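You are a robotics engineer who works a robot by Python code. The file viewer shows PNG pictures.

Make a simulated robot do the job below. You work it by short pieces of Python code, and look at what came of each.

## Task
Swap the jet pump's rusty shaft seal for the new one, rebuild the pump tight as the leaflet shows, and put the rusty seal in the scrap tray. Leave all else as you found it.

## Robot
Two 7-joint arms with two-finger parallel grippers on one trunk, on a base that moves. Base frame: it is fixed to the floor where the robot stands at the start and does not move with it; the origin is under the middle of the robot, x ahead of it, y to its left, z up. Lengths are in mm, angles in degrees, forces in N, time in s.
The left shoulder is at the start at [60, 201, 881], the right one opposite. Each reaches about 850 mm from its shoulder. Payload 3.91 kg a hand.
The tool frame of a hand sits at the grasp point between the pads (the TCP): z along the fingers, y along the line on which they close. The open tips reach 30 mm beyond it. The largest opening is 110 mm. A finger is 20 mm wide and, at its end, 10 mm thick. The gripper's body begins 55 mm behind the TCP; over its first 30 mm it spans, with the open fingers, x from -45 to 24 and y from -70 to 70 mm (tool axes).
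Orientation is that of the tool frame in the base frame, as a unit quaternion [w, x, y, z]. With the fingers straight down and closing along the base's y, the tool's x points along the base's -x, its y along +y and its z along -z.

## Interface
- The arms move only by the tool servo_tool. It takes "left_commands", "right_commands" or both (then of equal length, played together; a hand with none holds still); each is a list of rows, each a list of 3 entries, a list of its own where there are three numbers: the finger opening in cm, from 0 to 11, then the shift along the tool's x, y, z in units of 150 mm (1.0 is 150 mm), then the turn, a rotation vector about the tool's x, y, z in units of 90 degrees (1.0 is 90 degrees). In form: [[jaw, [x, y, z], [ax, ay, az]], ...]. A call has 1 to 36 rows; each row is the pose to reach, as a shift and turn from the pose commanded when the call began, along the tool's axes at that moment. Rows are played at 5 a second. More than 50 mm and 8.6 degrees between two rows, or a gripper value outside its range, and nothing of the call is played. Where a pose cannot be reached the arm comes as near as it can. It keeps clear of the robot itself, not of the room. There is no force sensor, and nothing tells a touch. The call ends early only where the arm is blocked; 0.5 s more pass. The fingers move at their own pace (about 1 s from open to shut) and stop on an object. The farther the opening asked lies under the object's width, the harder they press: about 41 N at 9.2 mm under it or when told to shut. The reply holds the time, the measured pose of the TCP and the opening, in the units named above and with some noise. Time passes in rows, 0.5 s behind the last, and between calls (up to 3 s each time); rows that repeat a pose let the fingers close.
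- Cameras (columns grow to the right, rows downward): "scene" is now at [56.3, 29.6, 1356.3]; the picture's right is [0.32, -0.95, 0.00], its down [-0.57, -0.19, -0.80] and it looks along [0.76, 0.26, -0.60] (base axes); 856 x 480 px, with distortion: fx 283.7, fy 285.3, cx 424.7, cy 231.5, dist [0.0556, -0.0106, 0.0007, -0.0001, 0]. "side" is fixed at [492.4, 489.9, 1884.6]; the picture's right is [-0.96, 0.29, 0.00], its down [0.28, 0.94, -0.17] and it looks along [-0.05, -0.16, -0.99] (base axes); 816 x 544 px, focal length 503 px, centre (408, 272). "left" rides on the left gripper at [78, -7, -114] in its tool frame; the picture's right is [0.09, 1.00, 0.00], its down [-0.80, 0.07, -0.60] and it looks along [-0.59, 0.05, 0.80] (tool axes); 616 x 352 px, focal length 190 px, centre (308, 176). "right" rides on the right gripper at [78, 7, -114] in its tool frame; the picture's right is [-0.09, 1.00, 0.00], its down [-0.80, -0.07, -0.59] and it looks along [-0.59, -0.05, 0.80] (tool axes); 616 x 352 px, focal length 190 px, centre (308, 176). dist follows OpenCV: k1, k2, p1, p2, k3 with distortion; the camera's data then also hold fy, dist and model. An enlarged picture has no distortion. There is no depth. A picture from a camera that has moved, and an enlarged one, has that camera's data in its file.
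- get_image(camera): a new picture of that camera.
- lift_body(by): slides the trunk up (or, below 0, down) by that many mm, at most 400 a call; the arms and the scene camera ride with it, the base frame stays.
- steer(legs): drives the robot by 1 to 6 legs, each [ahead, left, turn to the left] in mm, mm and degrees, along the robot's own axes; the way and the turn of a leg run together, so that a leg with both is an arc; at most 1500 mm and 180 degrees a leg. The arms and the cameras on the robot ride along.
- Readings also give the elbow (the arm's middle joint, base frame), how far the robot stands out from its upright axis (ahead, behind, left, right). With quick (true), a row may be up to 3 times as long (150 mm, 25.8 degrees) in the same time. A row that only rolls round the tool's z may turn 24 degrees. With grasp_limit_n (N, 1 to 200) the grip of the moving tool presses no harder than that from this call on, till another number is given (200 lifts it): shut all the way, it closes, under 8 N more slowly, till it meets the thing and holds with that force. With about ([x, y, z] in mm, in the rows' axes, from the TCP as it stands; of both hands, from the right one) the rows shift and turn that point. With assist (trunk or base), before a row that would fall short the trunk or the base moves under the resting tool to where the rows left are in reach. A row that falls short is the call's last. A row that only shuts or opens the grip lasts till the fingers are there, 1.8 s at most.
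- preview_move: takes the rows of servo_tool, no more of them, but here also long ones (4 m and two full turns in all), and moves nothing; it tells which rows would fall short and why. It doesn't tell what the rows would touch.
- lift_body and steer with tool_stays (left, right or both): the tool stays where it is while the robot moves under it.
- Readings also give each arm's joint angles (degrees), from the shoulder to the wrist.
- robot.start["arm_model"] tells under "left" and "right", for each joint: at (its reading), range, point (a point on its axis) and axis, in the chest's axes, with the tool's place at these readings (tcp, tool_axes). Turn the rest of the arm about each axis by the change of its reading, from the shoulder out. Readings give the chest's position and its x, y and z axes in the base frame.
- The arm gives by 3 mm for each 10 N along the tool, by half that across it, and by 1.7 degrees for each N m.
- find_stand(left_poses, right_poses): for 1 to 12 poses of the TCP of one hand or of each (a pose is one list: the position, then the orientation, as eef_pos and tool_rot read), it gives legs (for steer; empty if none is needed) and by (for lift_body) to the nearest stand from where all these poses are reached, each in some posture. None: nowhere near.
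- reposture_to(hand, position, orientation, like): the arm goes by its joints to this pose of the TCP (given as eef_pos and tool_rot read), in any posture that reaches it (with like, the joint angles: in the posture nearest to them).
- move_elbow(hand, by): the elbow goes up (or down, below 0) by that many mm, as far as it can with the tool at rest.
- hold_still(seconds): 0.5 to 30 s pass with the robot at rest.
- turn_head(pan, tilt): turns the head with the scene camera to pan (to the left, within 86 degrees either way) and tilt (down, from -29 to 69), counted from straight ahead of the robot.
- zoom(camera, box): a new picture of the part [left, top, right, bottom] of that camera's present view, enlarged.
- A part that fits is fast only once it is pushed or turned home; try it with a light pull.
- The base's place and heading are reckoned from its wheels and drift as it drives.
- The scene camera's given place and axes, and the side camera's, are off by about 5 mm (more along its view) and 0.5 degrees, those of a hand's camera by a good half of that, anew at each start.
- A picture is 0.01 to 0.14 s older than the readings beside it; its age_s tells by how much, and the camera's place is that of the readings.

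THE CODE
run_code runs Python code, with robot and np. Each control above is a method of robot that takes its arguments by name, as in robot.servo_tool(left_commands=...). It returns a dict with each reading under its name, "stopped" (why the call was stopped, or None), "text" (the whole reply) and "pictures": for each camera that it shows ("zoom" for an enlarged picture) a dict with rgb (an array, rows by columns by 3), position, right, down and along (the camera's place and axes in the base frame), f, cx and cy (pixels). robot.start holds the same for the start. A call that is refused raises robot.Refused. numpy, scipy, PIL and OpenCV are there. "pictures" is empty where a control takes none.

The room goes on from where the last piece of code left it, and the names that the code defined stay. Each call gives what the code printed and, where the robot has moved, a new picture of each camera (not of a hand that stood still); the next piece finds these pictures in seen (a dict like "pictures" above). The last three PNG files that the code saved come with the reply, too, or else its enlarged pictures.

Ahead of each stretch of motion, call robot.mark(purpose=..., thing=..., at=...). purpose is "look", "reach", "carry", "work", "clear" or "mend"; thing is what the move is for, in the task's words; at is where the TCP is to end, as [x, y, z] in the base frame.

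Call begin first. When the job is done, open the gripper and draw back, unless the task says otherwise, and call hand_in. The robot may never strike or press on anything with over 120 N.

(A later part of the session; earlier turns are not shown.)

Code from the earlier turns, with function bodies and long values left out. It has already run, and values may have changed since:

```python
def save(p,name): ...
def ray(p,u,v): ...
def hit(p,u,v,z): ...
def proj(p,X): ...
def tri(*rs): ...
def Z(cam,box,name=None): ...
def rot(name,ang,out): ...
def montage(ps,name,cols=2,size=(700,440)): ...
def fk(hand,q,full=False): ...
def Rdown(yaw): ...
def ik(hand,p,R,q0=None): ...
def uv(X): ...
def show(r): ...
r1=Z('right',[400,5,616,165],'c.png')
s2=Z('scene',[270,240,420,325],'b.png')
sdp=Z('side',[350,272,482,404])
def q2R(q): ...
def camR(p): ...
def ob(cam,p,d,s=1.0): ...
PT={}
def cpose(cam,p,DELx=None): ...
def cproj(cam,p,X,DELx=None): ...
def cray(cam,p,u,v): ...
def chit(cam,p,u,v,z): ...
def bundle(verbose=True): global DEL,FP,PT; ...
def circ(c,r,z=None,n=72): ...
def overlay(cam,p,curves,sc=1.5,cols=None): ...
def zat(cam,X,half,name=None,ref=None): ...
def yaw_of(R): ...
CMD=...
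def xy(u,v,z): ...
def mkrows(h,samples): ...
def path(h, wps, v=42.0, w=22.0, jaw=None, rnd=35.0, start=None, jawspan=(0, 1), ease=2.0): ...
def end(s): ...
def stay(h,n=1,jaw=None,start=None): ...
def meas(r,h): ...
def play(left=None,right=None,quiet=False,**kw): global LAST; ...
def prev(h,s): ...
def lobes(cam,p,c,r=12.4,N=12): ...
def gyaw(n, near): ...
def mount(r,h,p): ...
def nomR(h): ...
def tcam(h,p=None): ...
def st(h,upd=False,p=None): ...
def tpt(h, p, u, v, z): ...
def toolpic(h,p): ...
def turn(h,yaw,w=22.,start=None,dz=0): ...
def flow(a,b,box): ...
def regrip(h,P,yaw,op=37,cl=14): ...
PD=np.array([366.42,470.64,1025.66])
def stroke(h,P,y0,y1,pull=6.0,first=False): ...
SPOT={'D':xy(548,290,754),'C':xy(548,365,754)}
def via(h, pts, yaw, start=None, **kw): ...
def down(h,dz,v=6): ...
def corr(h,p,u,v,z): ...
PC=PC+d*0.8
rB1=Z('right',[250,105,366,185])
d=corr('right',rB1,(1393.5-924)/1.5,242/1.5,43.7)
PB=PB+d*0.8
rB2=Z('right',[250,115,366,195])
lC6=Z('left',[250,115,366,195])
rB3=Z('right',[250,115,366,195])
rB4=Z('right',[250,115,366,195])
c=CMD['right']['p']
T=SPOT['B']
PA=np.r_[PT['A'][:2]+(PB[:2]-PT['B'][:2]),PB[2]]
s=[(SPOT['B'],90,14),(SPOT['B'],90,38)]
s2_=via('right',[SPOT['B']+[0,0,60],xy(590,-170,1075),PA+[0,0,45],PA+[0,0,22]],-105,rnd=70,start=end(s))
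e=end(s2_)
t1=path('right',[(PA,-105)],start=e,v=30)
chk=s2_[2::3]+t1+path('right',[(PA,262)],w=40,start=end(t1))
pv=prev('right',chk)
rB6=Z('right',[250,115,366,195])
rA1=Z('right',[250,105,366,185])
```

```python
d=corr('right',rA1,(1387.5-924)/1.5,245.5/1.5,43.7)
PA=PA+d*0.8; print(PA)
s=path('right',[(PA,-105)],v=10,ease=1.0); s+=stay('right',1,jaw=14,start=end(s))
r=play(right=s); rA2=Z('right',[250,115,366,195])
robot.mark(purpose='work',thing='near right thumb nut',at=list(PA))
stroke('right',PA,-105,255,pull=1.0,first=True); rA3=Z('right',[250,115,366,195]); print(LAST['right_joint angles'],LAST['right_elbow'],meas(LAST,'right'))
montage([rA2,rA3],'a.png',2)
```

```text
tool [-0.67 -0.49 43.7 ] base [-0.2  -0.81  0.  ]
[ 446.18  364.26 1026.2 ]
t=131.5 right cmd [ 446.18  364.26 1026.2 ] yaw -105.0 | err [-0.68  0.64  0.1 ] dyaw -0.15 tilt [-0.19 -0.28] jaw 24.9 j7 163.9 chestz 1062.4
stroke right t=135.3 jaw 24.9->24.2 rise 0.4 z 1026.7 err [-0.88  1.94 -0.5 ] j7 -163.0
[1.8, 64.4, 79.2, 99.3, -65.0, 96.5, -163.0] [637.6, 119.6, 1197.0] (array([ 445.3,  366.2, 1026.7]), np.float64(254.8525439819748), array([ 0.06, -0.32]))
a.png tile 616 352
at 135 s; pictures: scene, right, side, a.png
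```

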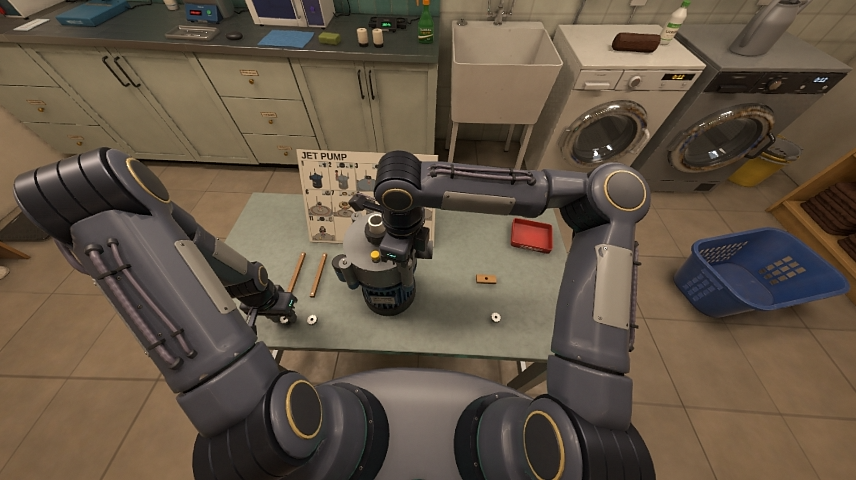

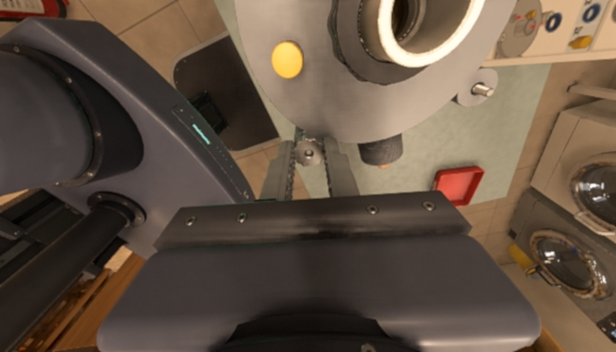

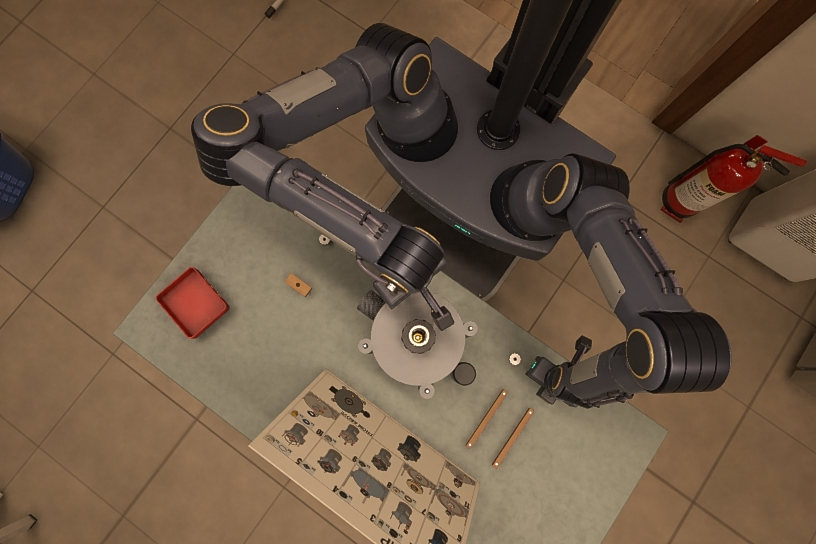

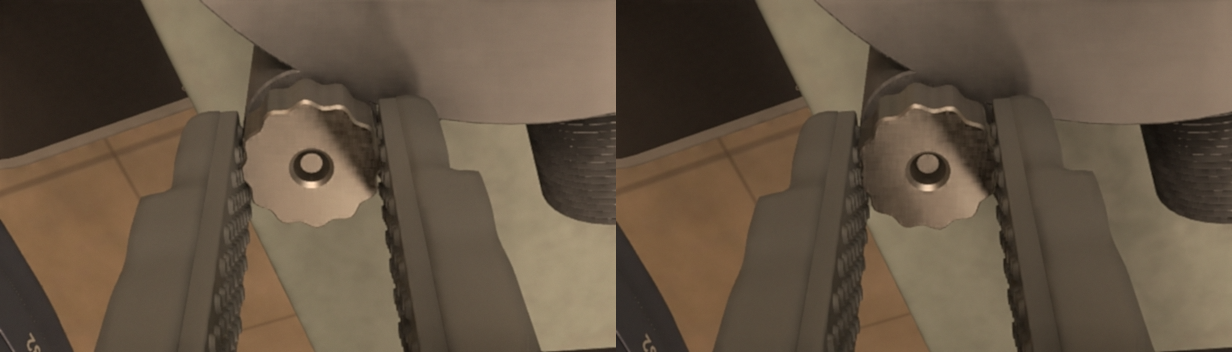

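```python
PA=PA+np.array([-0.25,0.7,0])
stroke('right',PA+[0,0,1.0],-107,257,pull=1.0)
rise=stroke('right',PA+[0,0,2.0],-107,259,pull=7)
rA4=Z('right',[250,115,366,195],'a.png')
```

```text
stroke right t=144.6 jaw 24.1->24.1 rise 1.6 z 1028.1 err [ 0.57  0.14 -0.1 ] j7 -165.0
stroke right t=154.4 jaw 24.1->24.1 rise 6.9 z 1035.1 err [ 0.07  0.34 -0.1 ] j7 -167.0
at 154 s; pictures: scene, right, side, a.png
```

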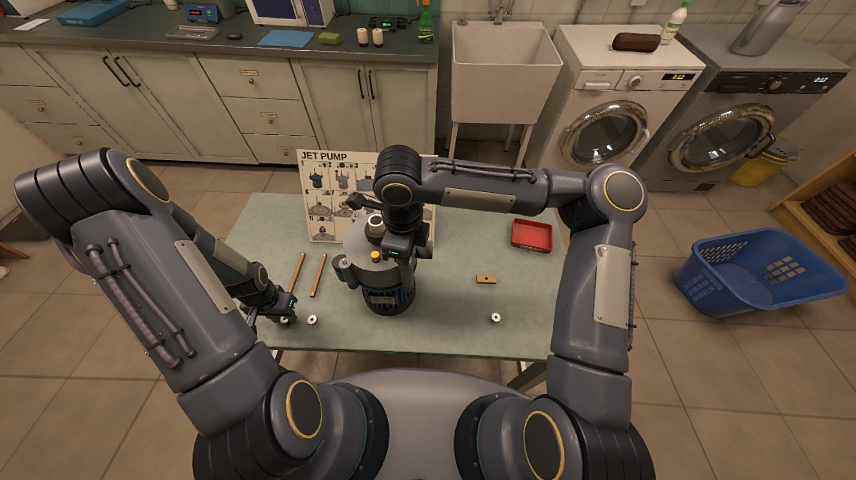

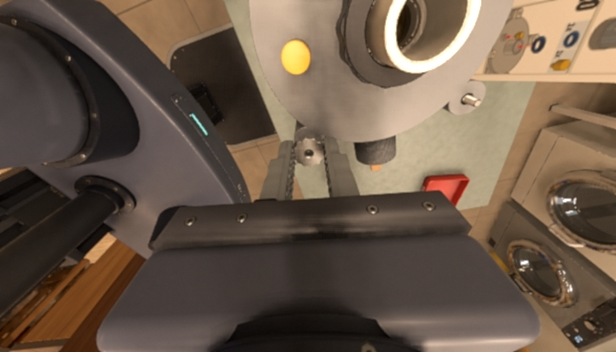

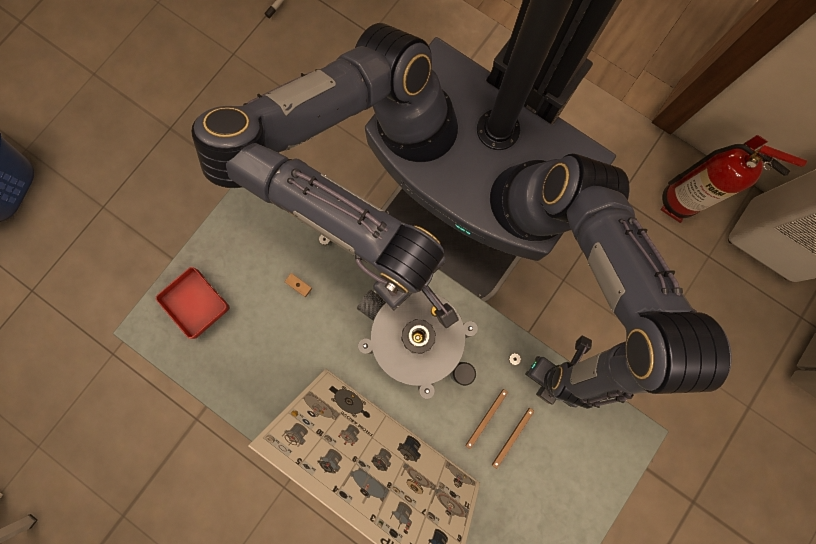

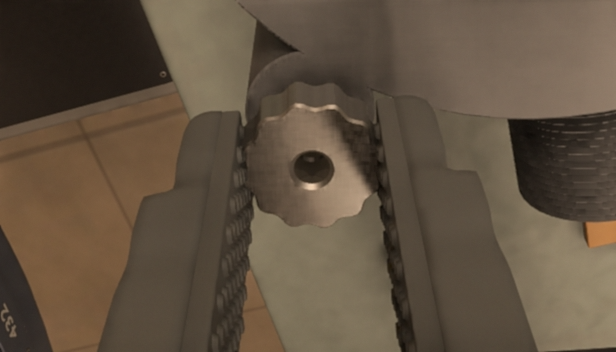

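```python
AX=np.mean([PT[n] for n in 'ABCD'],0)
for rr in (29.5,30,30.5,31): print(rr,lobes('side',s,np.r_[AX[:2],1024],rr) if False else lobes('side',sdp,np.r_[AX[:2],1024],rr))
a=overlay('scene',s2,[circ(PT['D'],14,992),circ(PT['D'],14,930),circ(PT['D'],14,920),circ(AX,82,989.5),circ(AX,82,930),circ(AX,82,920),circ(PT['A'],14,992),circ(PT['A'],14,930),circ(PT['A'],14,920)],1.5)
b=overlay('right',r1,[circ(PT['A'],14,992),circ(PT['A'],14,930),circ(PT['A'],14,920),circ(AX,82,989.5),circ(AX,31,1007),circ(AX,29,1030.5)],2)
montage([a,b],'a.png',1)
```

```text
29.5 (np.float64(7.634404456759721), np.float64(1.7827840152286358))
30 (np.float64(21.739927909593327), np.float64(1.8527338891164613))
30.5 (np.float64(21.68390075950624), np.float64(0.6962770911924419))
31 (np.float64(20.99381611001596), np.float64(0.3337656573287878))
a.png tile 1284 718
at 154 s; pictures: a.png
```

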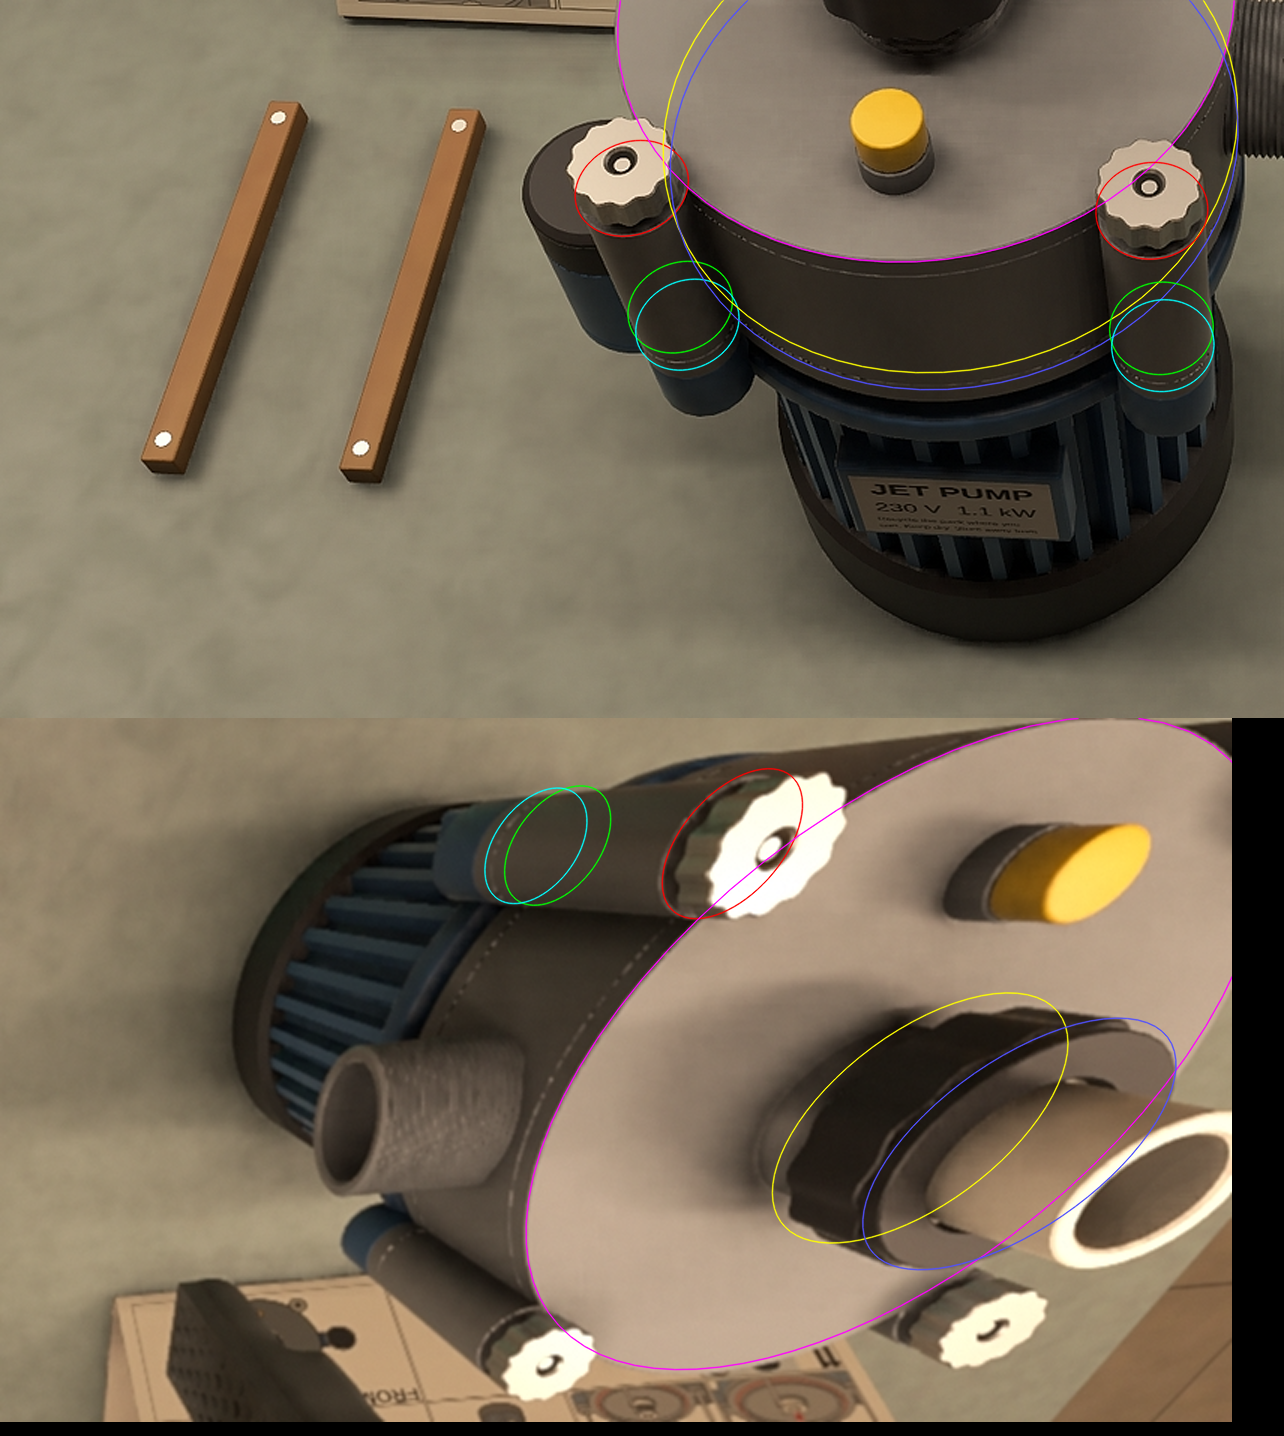

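```python
c=CMD['right']['p']; T=SPOT['A']
sr=path('right',[(c+[0,0,35],240),(xy(572,-140,1040),150),(np.r_[T[:2],900],110),(T+[0,0,10],90)],rnd=70)
sr+=path('right',[(T-[0,0,1.0],90)],v=6,ease=1.0,start=end(sr))
PU=np.r_[(PD[:2]+PC[:2])/2+(AX[:2]-(PT['D'][:2]+PT['C'][:2])/2),1032.]; print(PU,AX)
c=CMD['left']['p']
sl=via('left',[c+[0,0,50]],0,ease=1)[:0]+via('left',[c+[0,0,70],xy(600,310,1118),np.r_[PU[:2],1118],PU+[0,0,35]],0,rnd=60,jaw=82,jawspan=(0.3,0.31))
sl=stay('left',max(0,len(sr)-len(sl)+2))+sl; print(len(sl),len(sr))
robot.mark(purpose='carry',thing='near right thumb nut',at=list(T))
r=play(left=sl,right=sr)
rA5=Z('right',[250,115,366,195]); lU1=Z('left',[200,80,416,204])
hz=CMD['left']['p'][2]
montage([rA5,overlay('left',toolpic('left',lU1),[circ([0,0,hz-1057.5],16.5),circ([0,0,hz-1031],28)],1.5)],'a.png')
```

```text
[ 458.33  458.2  1032.  ] [ 458.44  457.43 1004.54]
28 26
t=161.2 left cmd [ 458.33  458.2  1067.  ] yaw 0.0 | err [-1.83 -1.1   1.2 ] dyaw 0.08 tilt [-0.11 -0.04] jaw 81.5 j7 32.7 chestz 1063.8
t=161.2 right cmd [543.53 227.99 753.8 ] yaw 90.0 | err [-0.93  0.21  1.  ] dyaw -0.09 tilt [ 0.05 -0.15] jaw 24.1 j7 -1.6 chestz 1063.8
a.png tile 924 528
at 161 s; pictures: scene, right, left, side, a.png
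```

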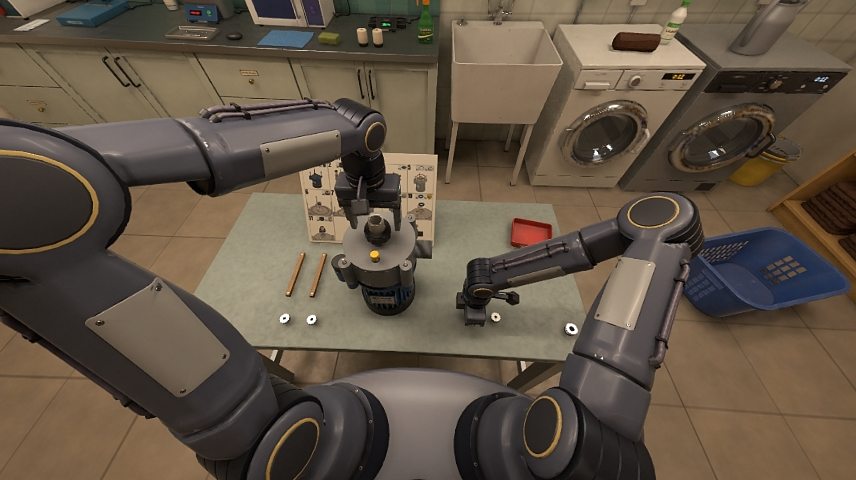

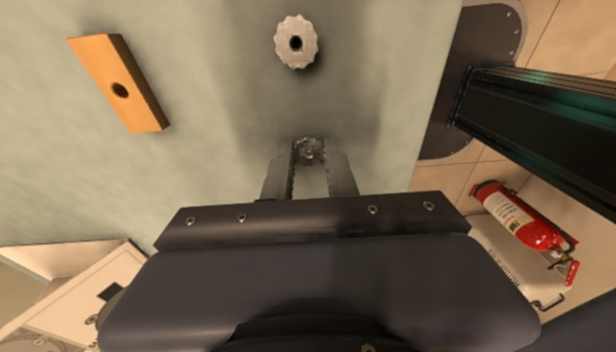

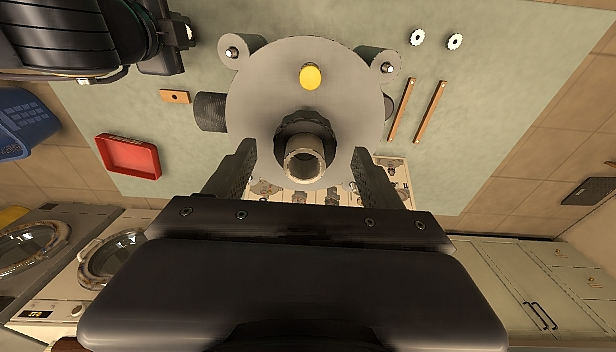

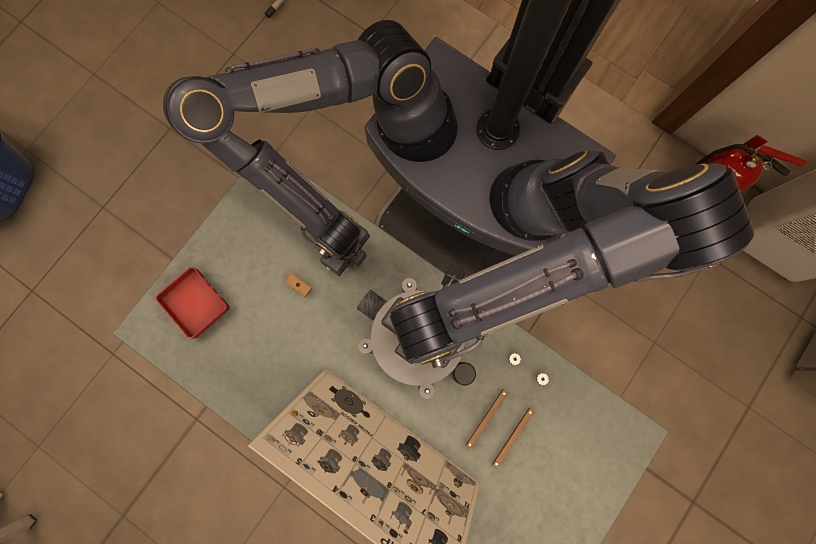

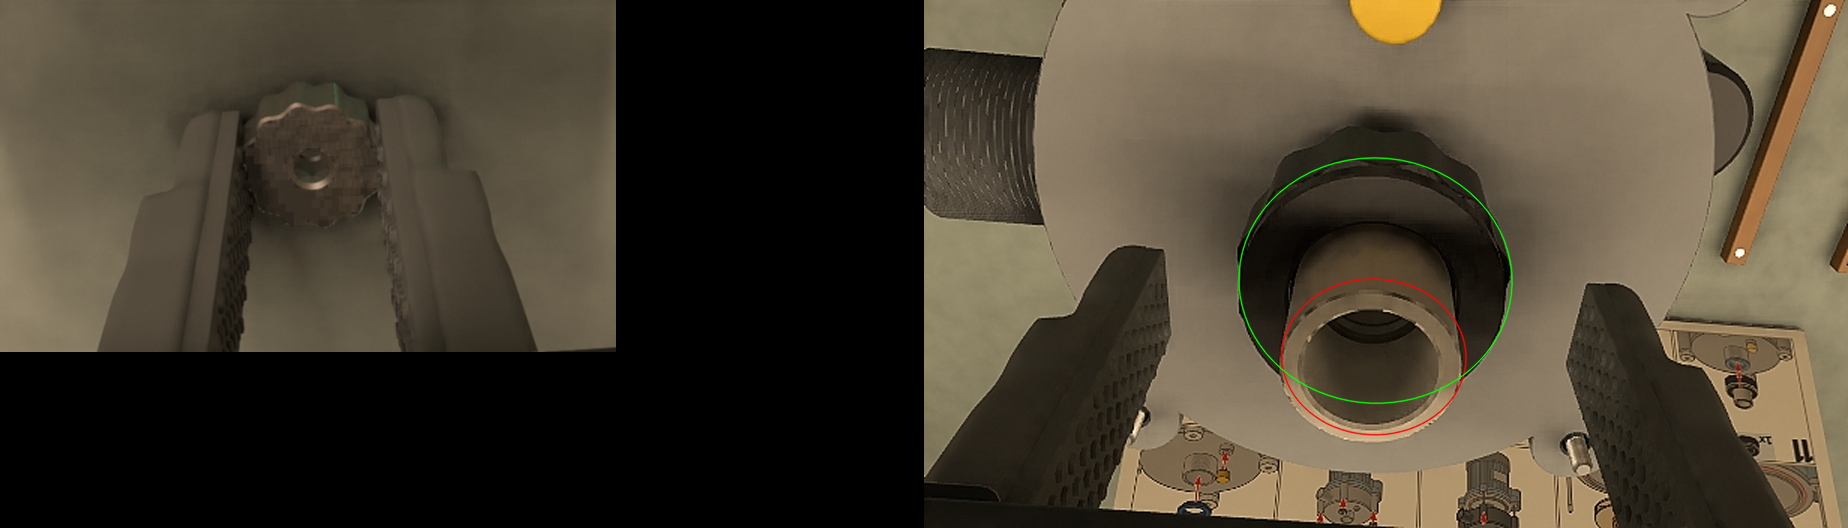

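```python
d=corr('left',lU1,(1371-924)/1.5,366/1.5,hz+0.4-1057.85)
PU=PU+d*0.85; print(PU)
SPOT['A'][2]=754.8
s=path('left',[(PU,0)],v=14,ease=1.0)
robot.mark(purpose='reach',thing='pump casing',at=list(PU))
r=play(left=s,right=[(SPOT['A'],90,38)])
BOXU=[150,0,466,180]
lU2=Z('left',BOXU); rA6=Z('right',[250,115,366,195])
r=play(left=stay('left',1,jaw=0))
lU3=Z('left',BOXU)
montage([overlay('left',toolpic('left',lU2),[circ([0,0,1032.4-1057.85],16.5),circ([0,0,1032.4-989.5],82)],1.5),overlay('left',toolpic('left',lU3),[circ([0,0,1032.4-1057.85],16.5),circ([0,0,1032.4-989.5],82)],1.5)],'a.png')
```

```text
tool [-1.05 -0.32  9.55] base [1.04 0.37 0.  ]
[ 459.21  458.52 1032.  ]
t=162.4 left cmd [ 459.21  458.52 1032.  ] yaw 0.0 | err [0.19 0.18 0.8 ] dyaw 0.08 tilt [-0.11 -0.04] jaw 81.5 j7 33.5 chestz 1063.8
t=162.4 right cmd [543.53 227.99 754.8 ] yaw 90.0 | err [ 0.97 -0.39 -0.1 ] dyaw -0.09 tilt [-0.1 -0.2] jaw 38.1 j7 -1.6 chestz 1063.8
t=163.6 left cmd [ 459.21  458.52 1032.  ] yaw 0.0 | err [0.09 0.38 0.5 ] dyaw 0.08 tilt [-0.25  0.04] jaw 58.0 j7 33.5 chestz 1063.8
a.png tile 924 528
at 164 s; pictures: scene, right, left, side, a.png
```

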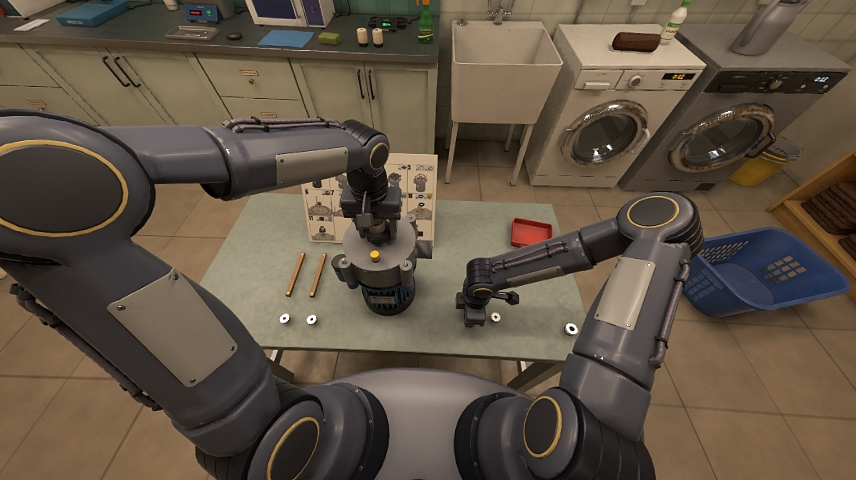

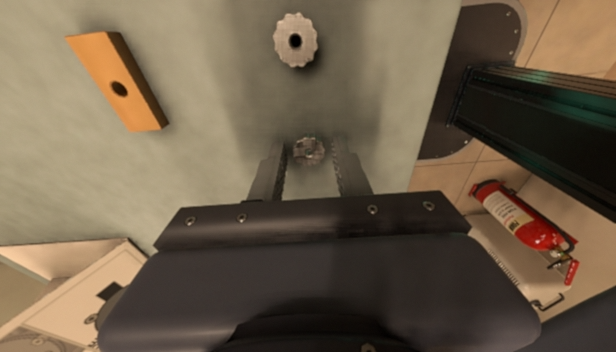

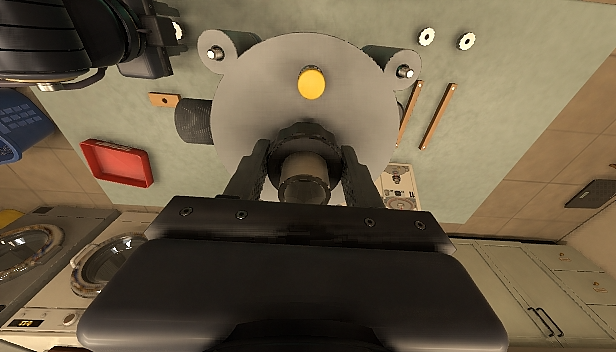

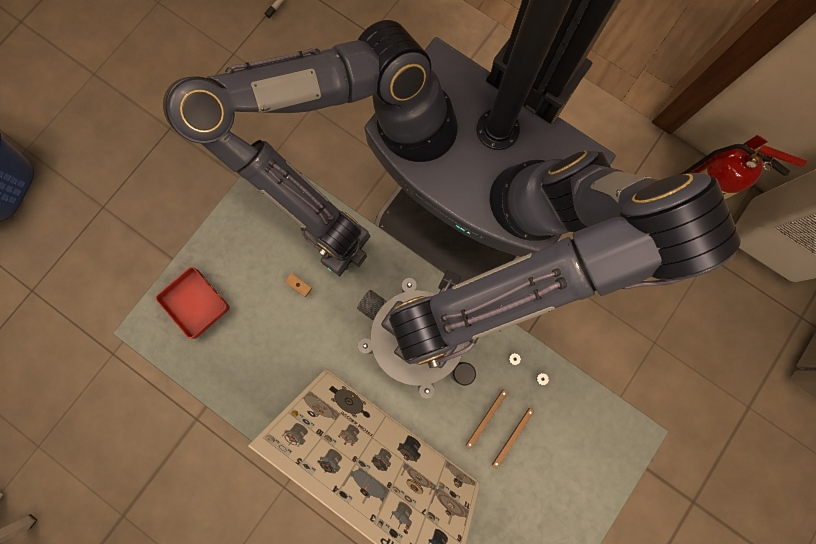

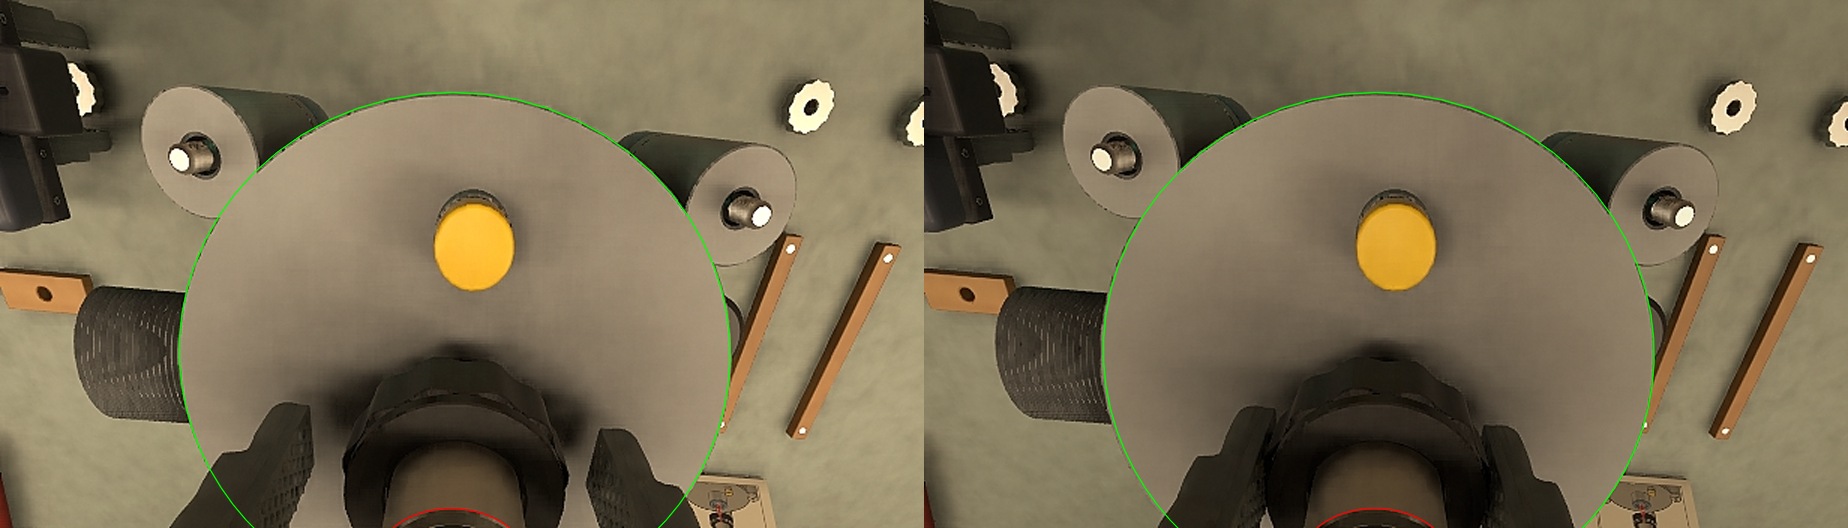

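```python
robot.mark(purpose='carry',thing='pump casing',at=list(PU+[0,0,100]))
sd_c0=Z('side',[350,272,482,404])
z0=LAST['left_eef_pos'][2]
r=play(left=path('left',[(PU+[0,0,18],0)],v=5)); print('rise',r['left_eef_pos'][2]-z0)
lU4=Z('left',BOXU); sc=Z('scene',[320,225,440,305])
montage([overlay('left',toolpic('left',lU4),[circ([0,0,1032.4-1057.85],16.5),circ([0,0,1032.4-989.5],82)],1.4),sc],'a.png')
```

```text
t=165.2 left cmd [ 459.21  458.52 1050.  ] yaw 0.0 | err [-0.11 -0.22  1.2 ] dyaw 0.23 tilt [-0.33  0.25] jaw 58.0 j7 33.1 chestz 1063.7
rise 18.700000000000045
a.png tile 862 493
at 165 s; pictures: scene, left, side, a.png
```

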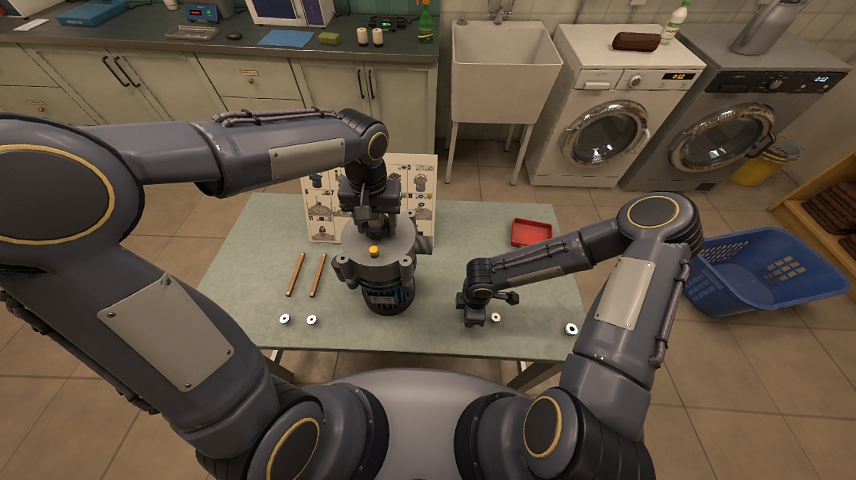

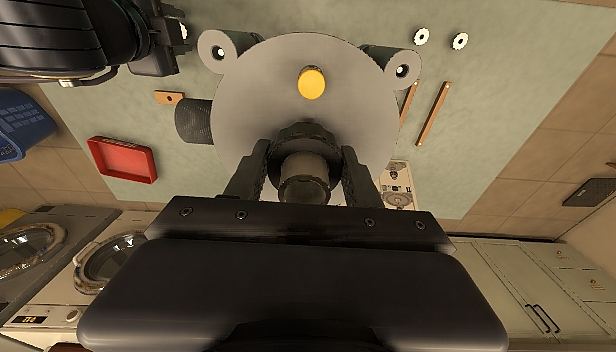

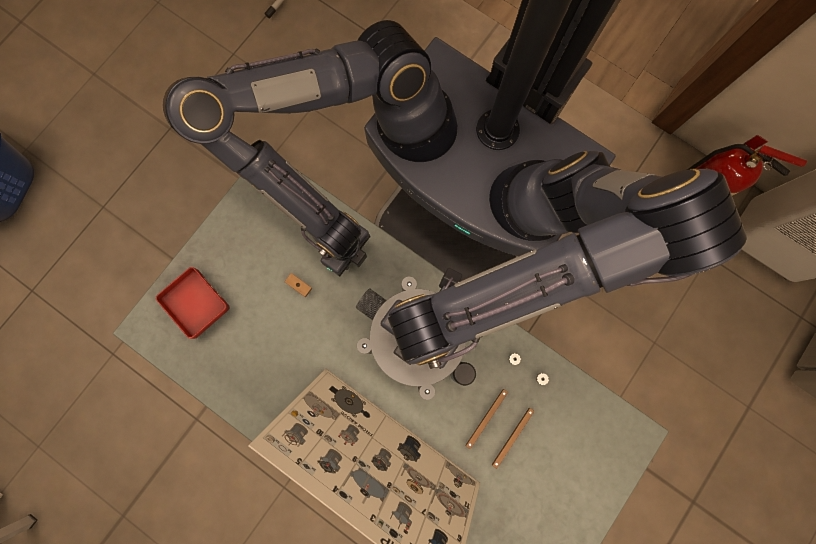

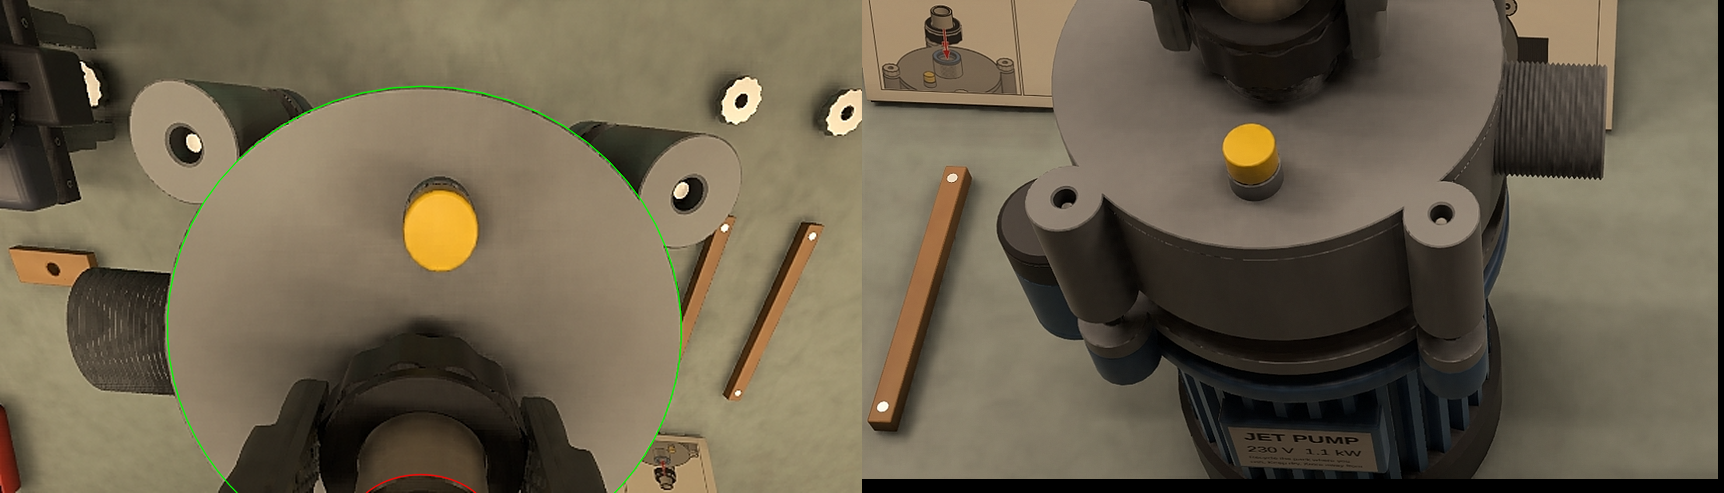

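```python
z0=LAST['left_eef_pos'][2]
r=play(left=path('left',[(PU+[0,0,90],0)],v=14)); print('rise',r['left_eef_pos'][2]-z0)
lU5=Z('left',BOXU); sU5=Z('scene',[310,200,450,300]); dU5=Z('side',[350,262,492,404]); RU5=r
lU5a=Z('left',[185,20,275,80]); lU5b=Z('left',[345,35,435,95])
montage([overlay('left',toolpic('left',lU5),[circ([0,0,1032.4-1057.85],16.5),circ([0,0,1032.4-989.5],82)],1.4),sU5,dU5,np.hstack([lU5a['rgb'][:,80:500],lU5b['rgb'][:,100:520]])],'a.png')
```

```text
t=167.0 left cmd [ 459.21  458.52 1122.  ] yaw 0.0 | err [0.69 0.28 2.  ] dyaw 0.23 tilt [-0.33  0.25] jaw 58.0 j7 31.8 chestz 1063.7
rise 72.79999999999995
a.png tile 862 544
at 167 s; pictures: scene, left, side, a.png
```

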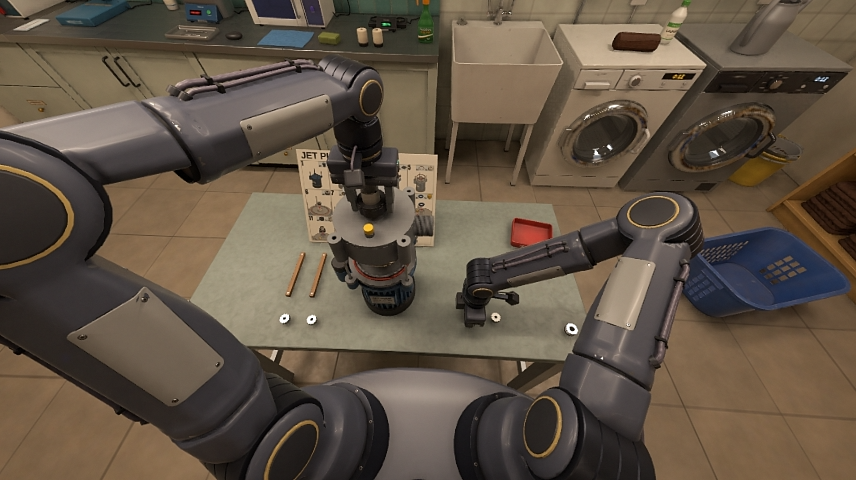

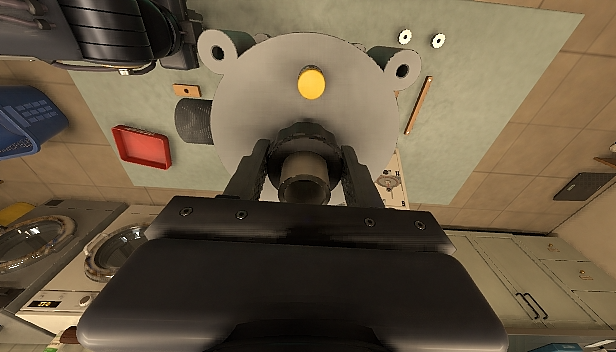

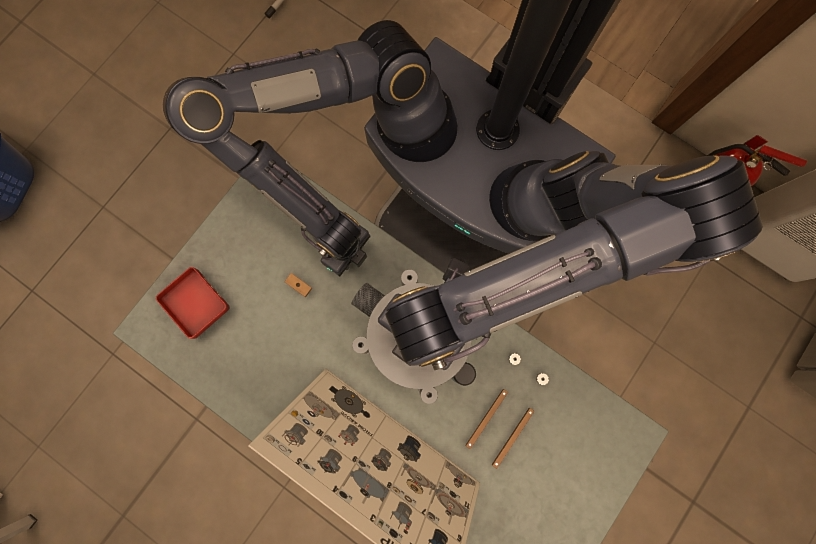

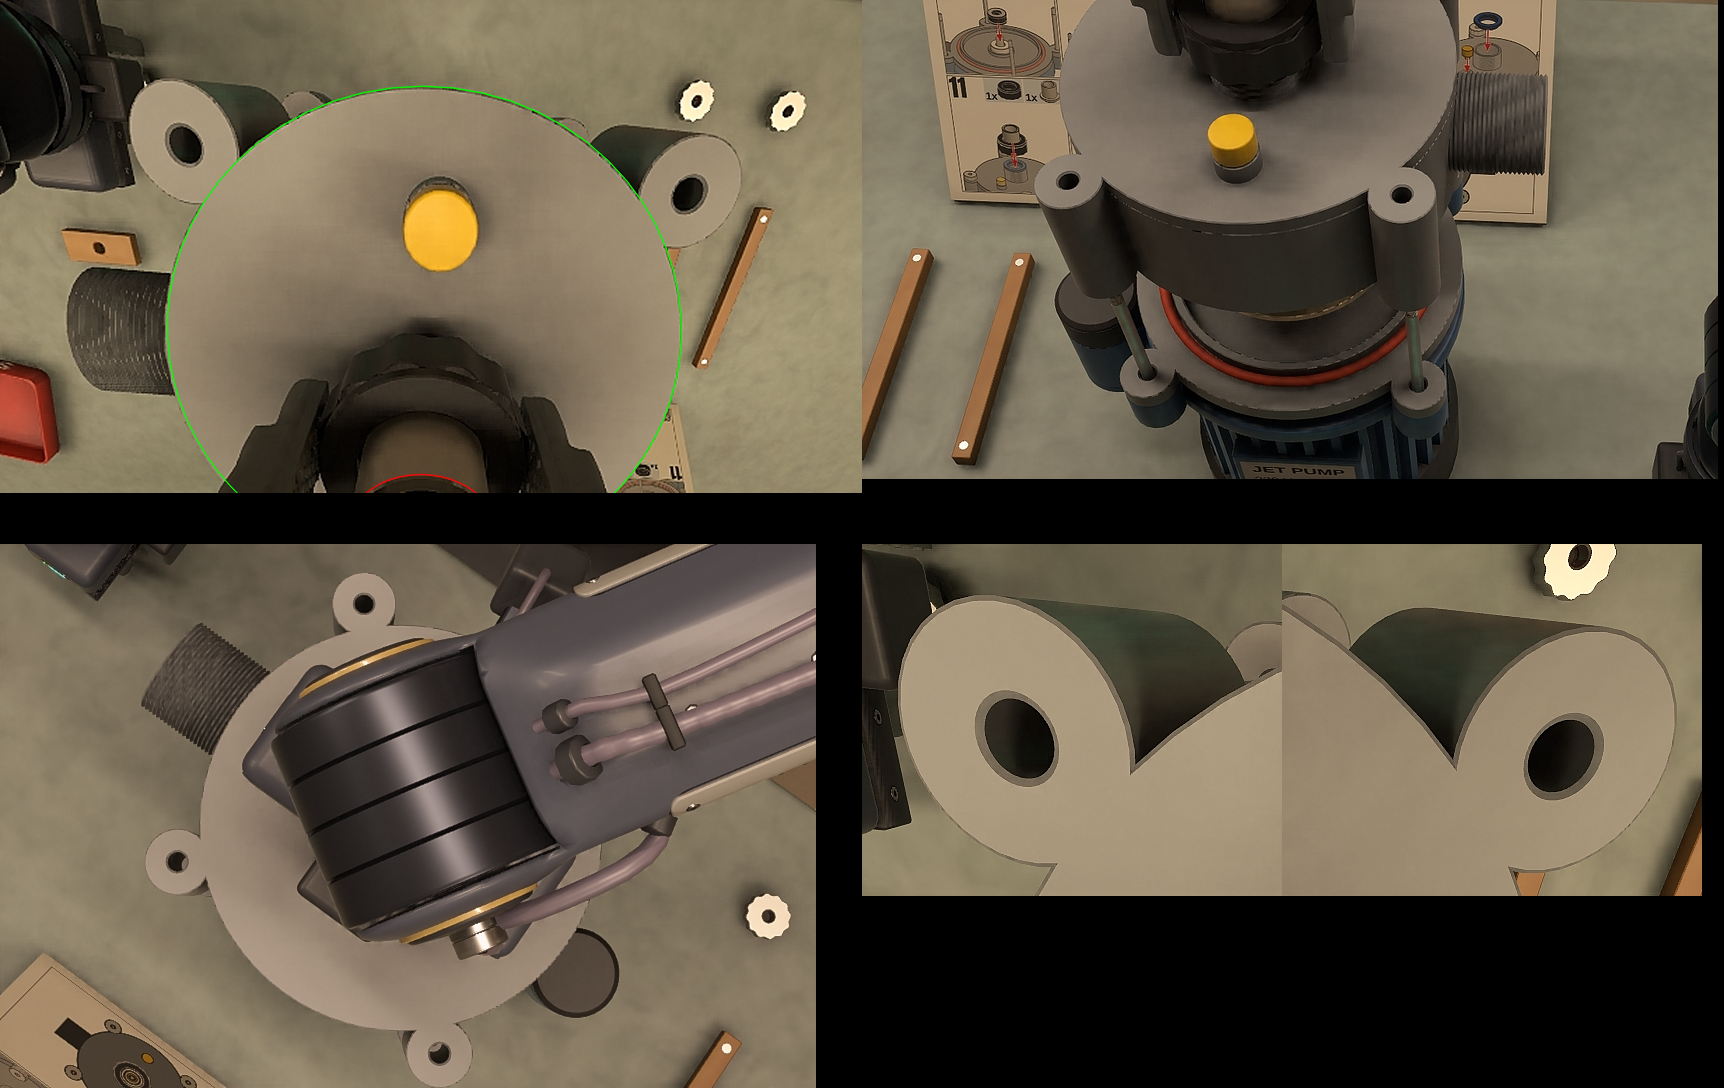

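```python
HOLD=xy(655,375,1110)
robot.mark(purpose='carry',thing='pump casing',at=list(HOLD))
r=play(left=via('left',[PU+[0,0,122],xy(650,290,1150),HOLD],0,rnd=30,v=36))
lU6=Z('left',BOXU)
dI=Z('side',[368,292,468,382],'a.png'); sI=Z('scene',[330,225,430,300],'b.png'); lI=Z('left',[60,40,220,150],'c.png')
```

```text
t=170.3 left cmd [ 291.36  696.25 1110.  ] yaw 0.0 | err [-1.36 -0.35  1.2 ] dyaw 0.08 tilt [-0.36  0.  ] jaw 58.0 j7 -15.3 chestz 1063.2
at 170 s; pictures: scene, left, side, a.png, b.png, c.png
```

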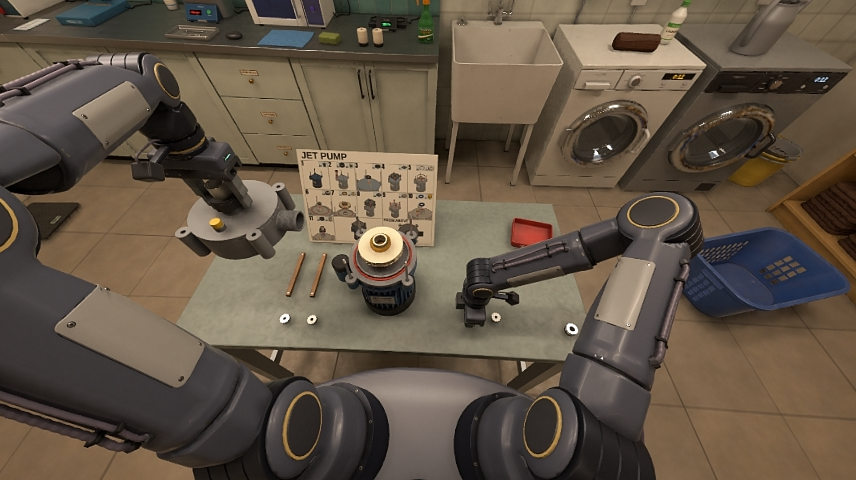

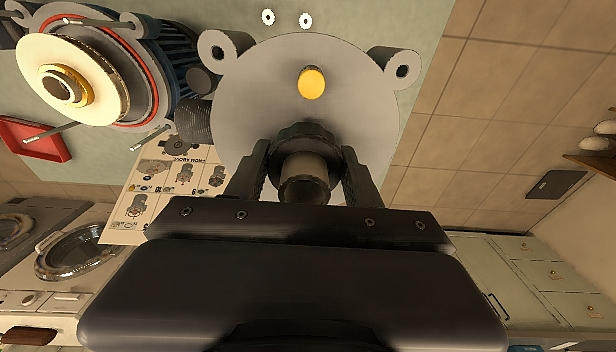

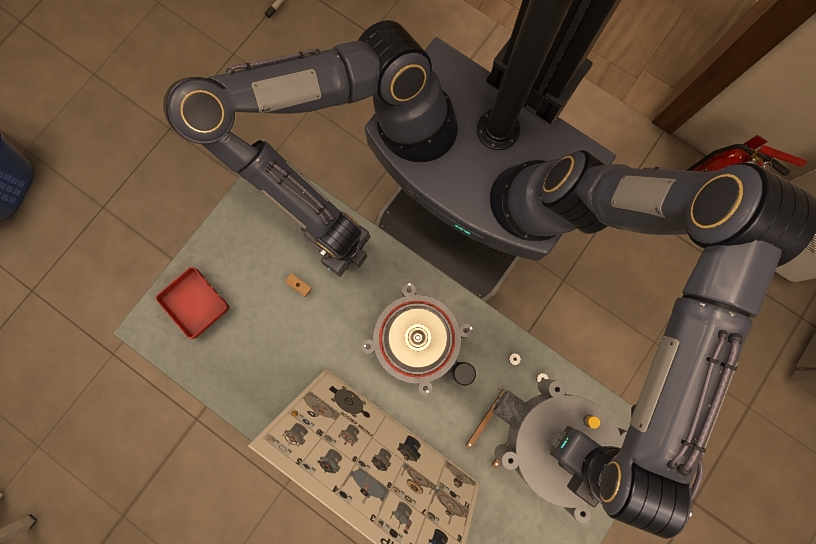

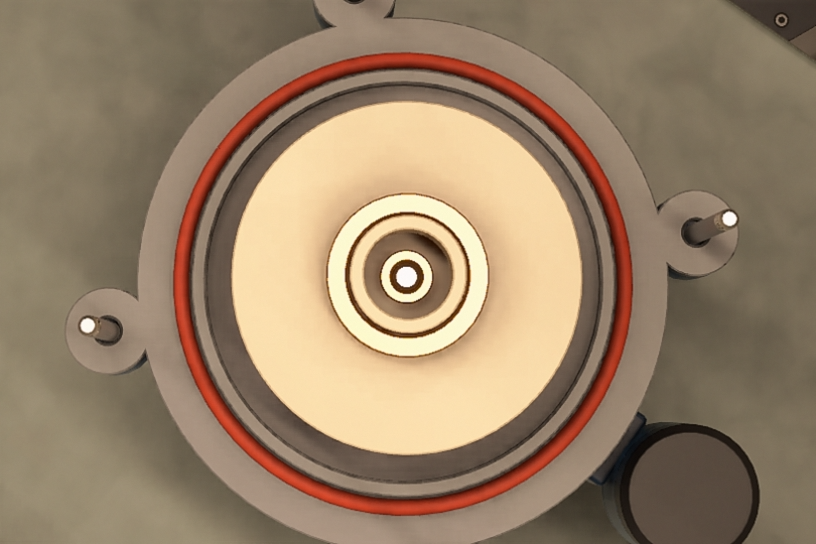

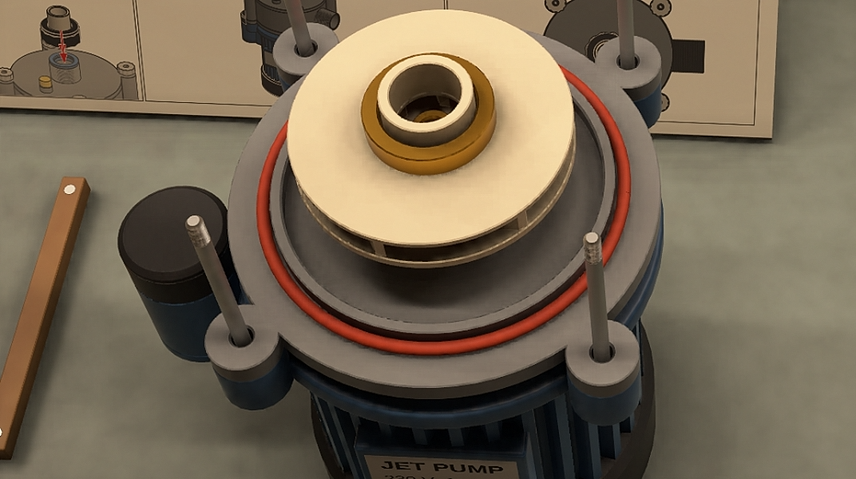

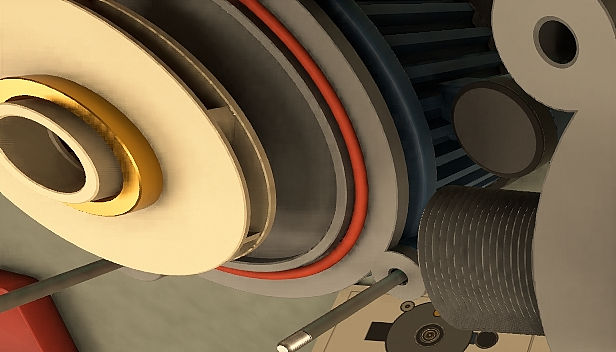

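```python
lI=Z('left',[0,15,190,155]); sI2=Z('scene',[352,222,412,272])
X,e=tri(cray('side',dI,407.5,275.5),cray('scene',sI,425,92)); print('neck top',X,e)
def zonaxis(cam,p,u,v,c=None):
    c=AX if c is None else c
    o,d=cray(cam,p,u,v); X,e=tri((o,d),(np.r_[c[:2],0],np.array([0,0,1.]))); return X,e
print(zonaxis('scene',sI,425,92), zonaxis('scene',sI,431,126))
for n,(u,v) in {'D':(194,221),'A':(591.5,238)}.items(): print(n,zonaxis('scene',sI,u,v,PT[n]))
print('r disc',np.linalg.norm(chit('side',dI,582,278,965)-chit('side',dI,232,278,965))/2,'ring',np.linalg.norm(chit('side',dI,488.5,275,972)-chit('side',dI,328,275,972))/2,'neck',np.linalg.norm(chit('side',dI,464.5,275,980)-chit('side',dI,351,275,980))/2,'hub',np.linalg.norm(chit('side',dI,432,275,960)-chit('side',dI,381,275,960))/2)
cv=[circ(AX,16,982),circ(AX,23,972),circ(AX,51,965),circ(AX,51,952),circ(AX,82,923),circ(AX,23,965)]
montage([overlay('left',lI,cv,2),overlay('scene',sI2,cv,1.4)],'a.png',1)
```

```text
neck top [458.9  457.83 987.59] [np.float64(0.02113693968160693), np.float64(0.02113693968143609)]
(array([458.5 , 457.38, 988.39]), [np.float64(0.07946266131930459), np.float64(0.07946266131916091)]) (array([458.4 , 457.45, 967.22]), [np.float64(0.04076872170054137), np.float64(0.040768721700706716)])
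D (array([ 366.85,  469.95, 1002.1 ]), [np.float64(0.1258320708886384), np.float64(0.12583207088864976)])
A (array([ 445.99,  365.67, 1002.43]), [np.float64(0.03485325681877438), np.float64(0.034853256818922256)])
r disc 51.936417149429076 ring 23.637092918546525 neck 16.567152157289176 hub 7.610705789114005
a.png tile 1232 704
at 170 s; pictures: a.png
```

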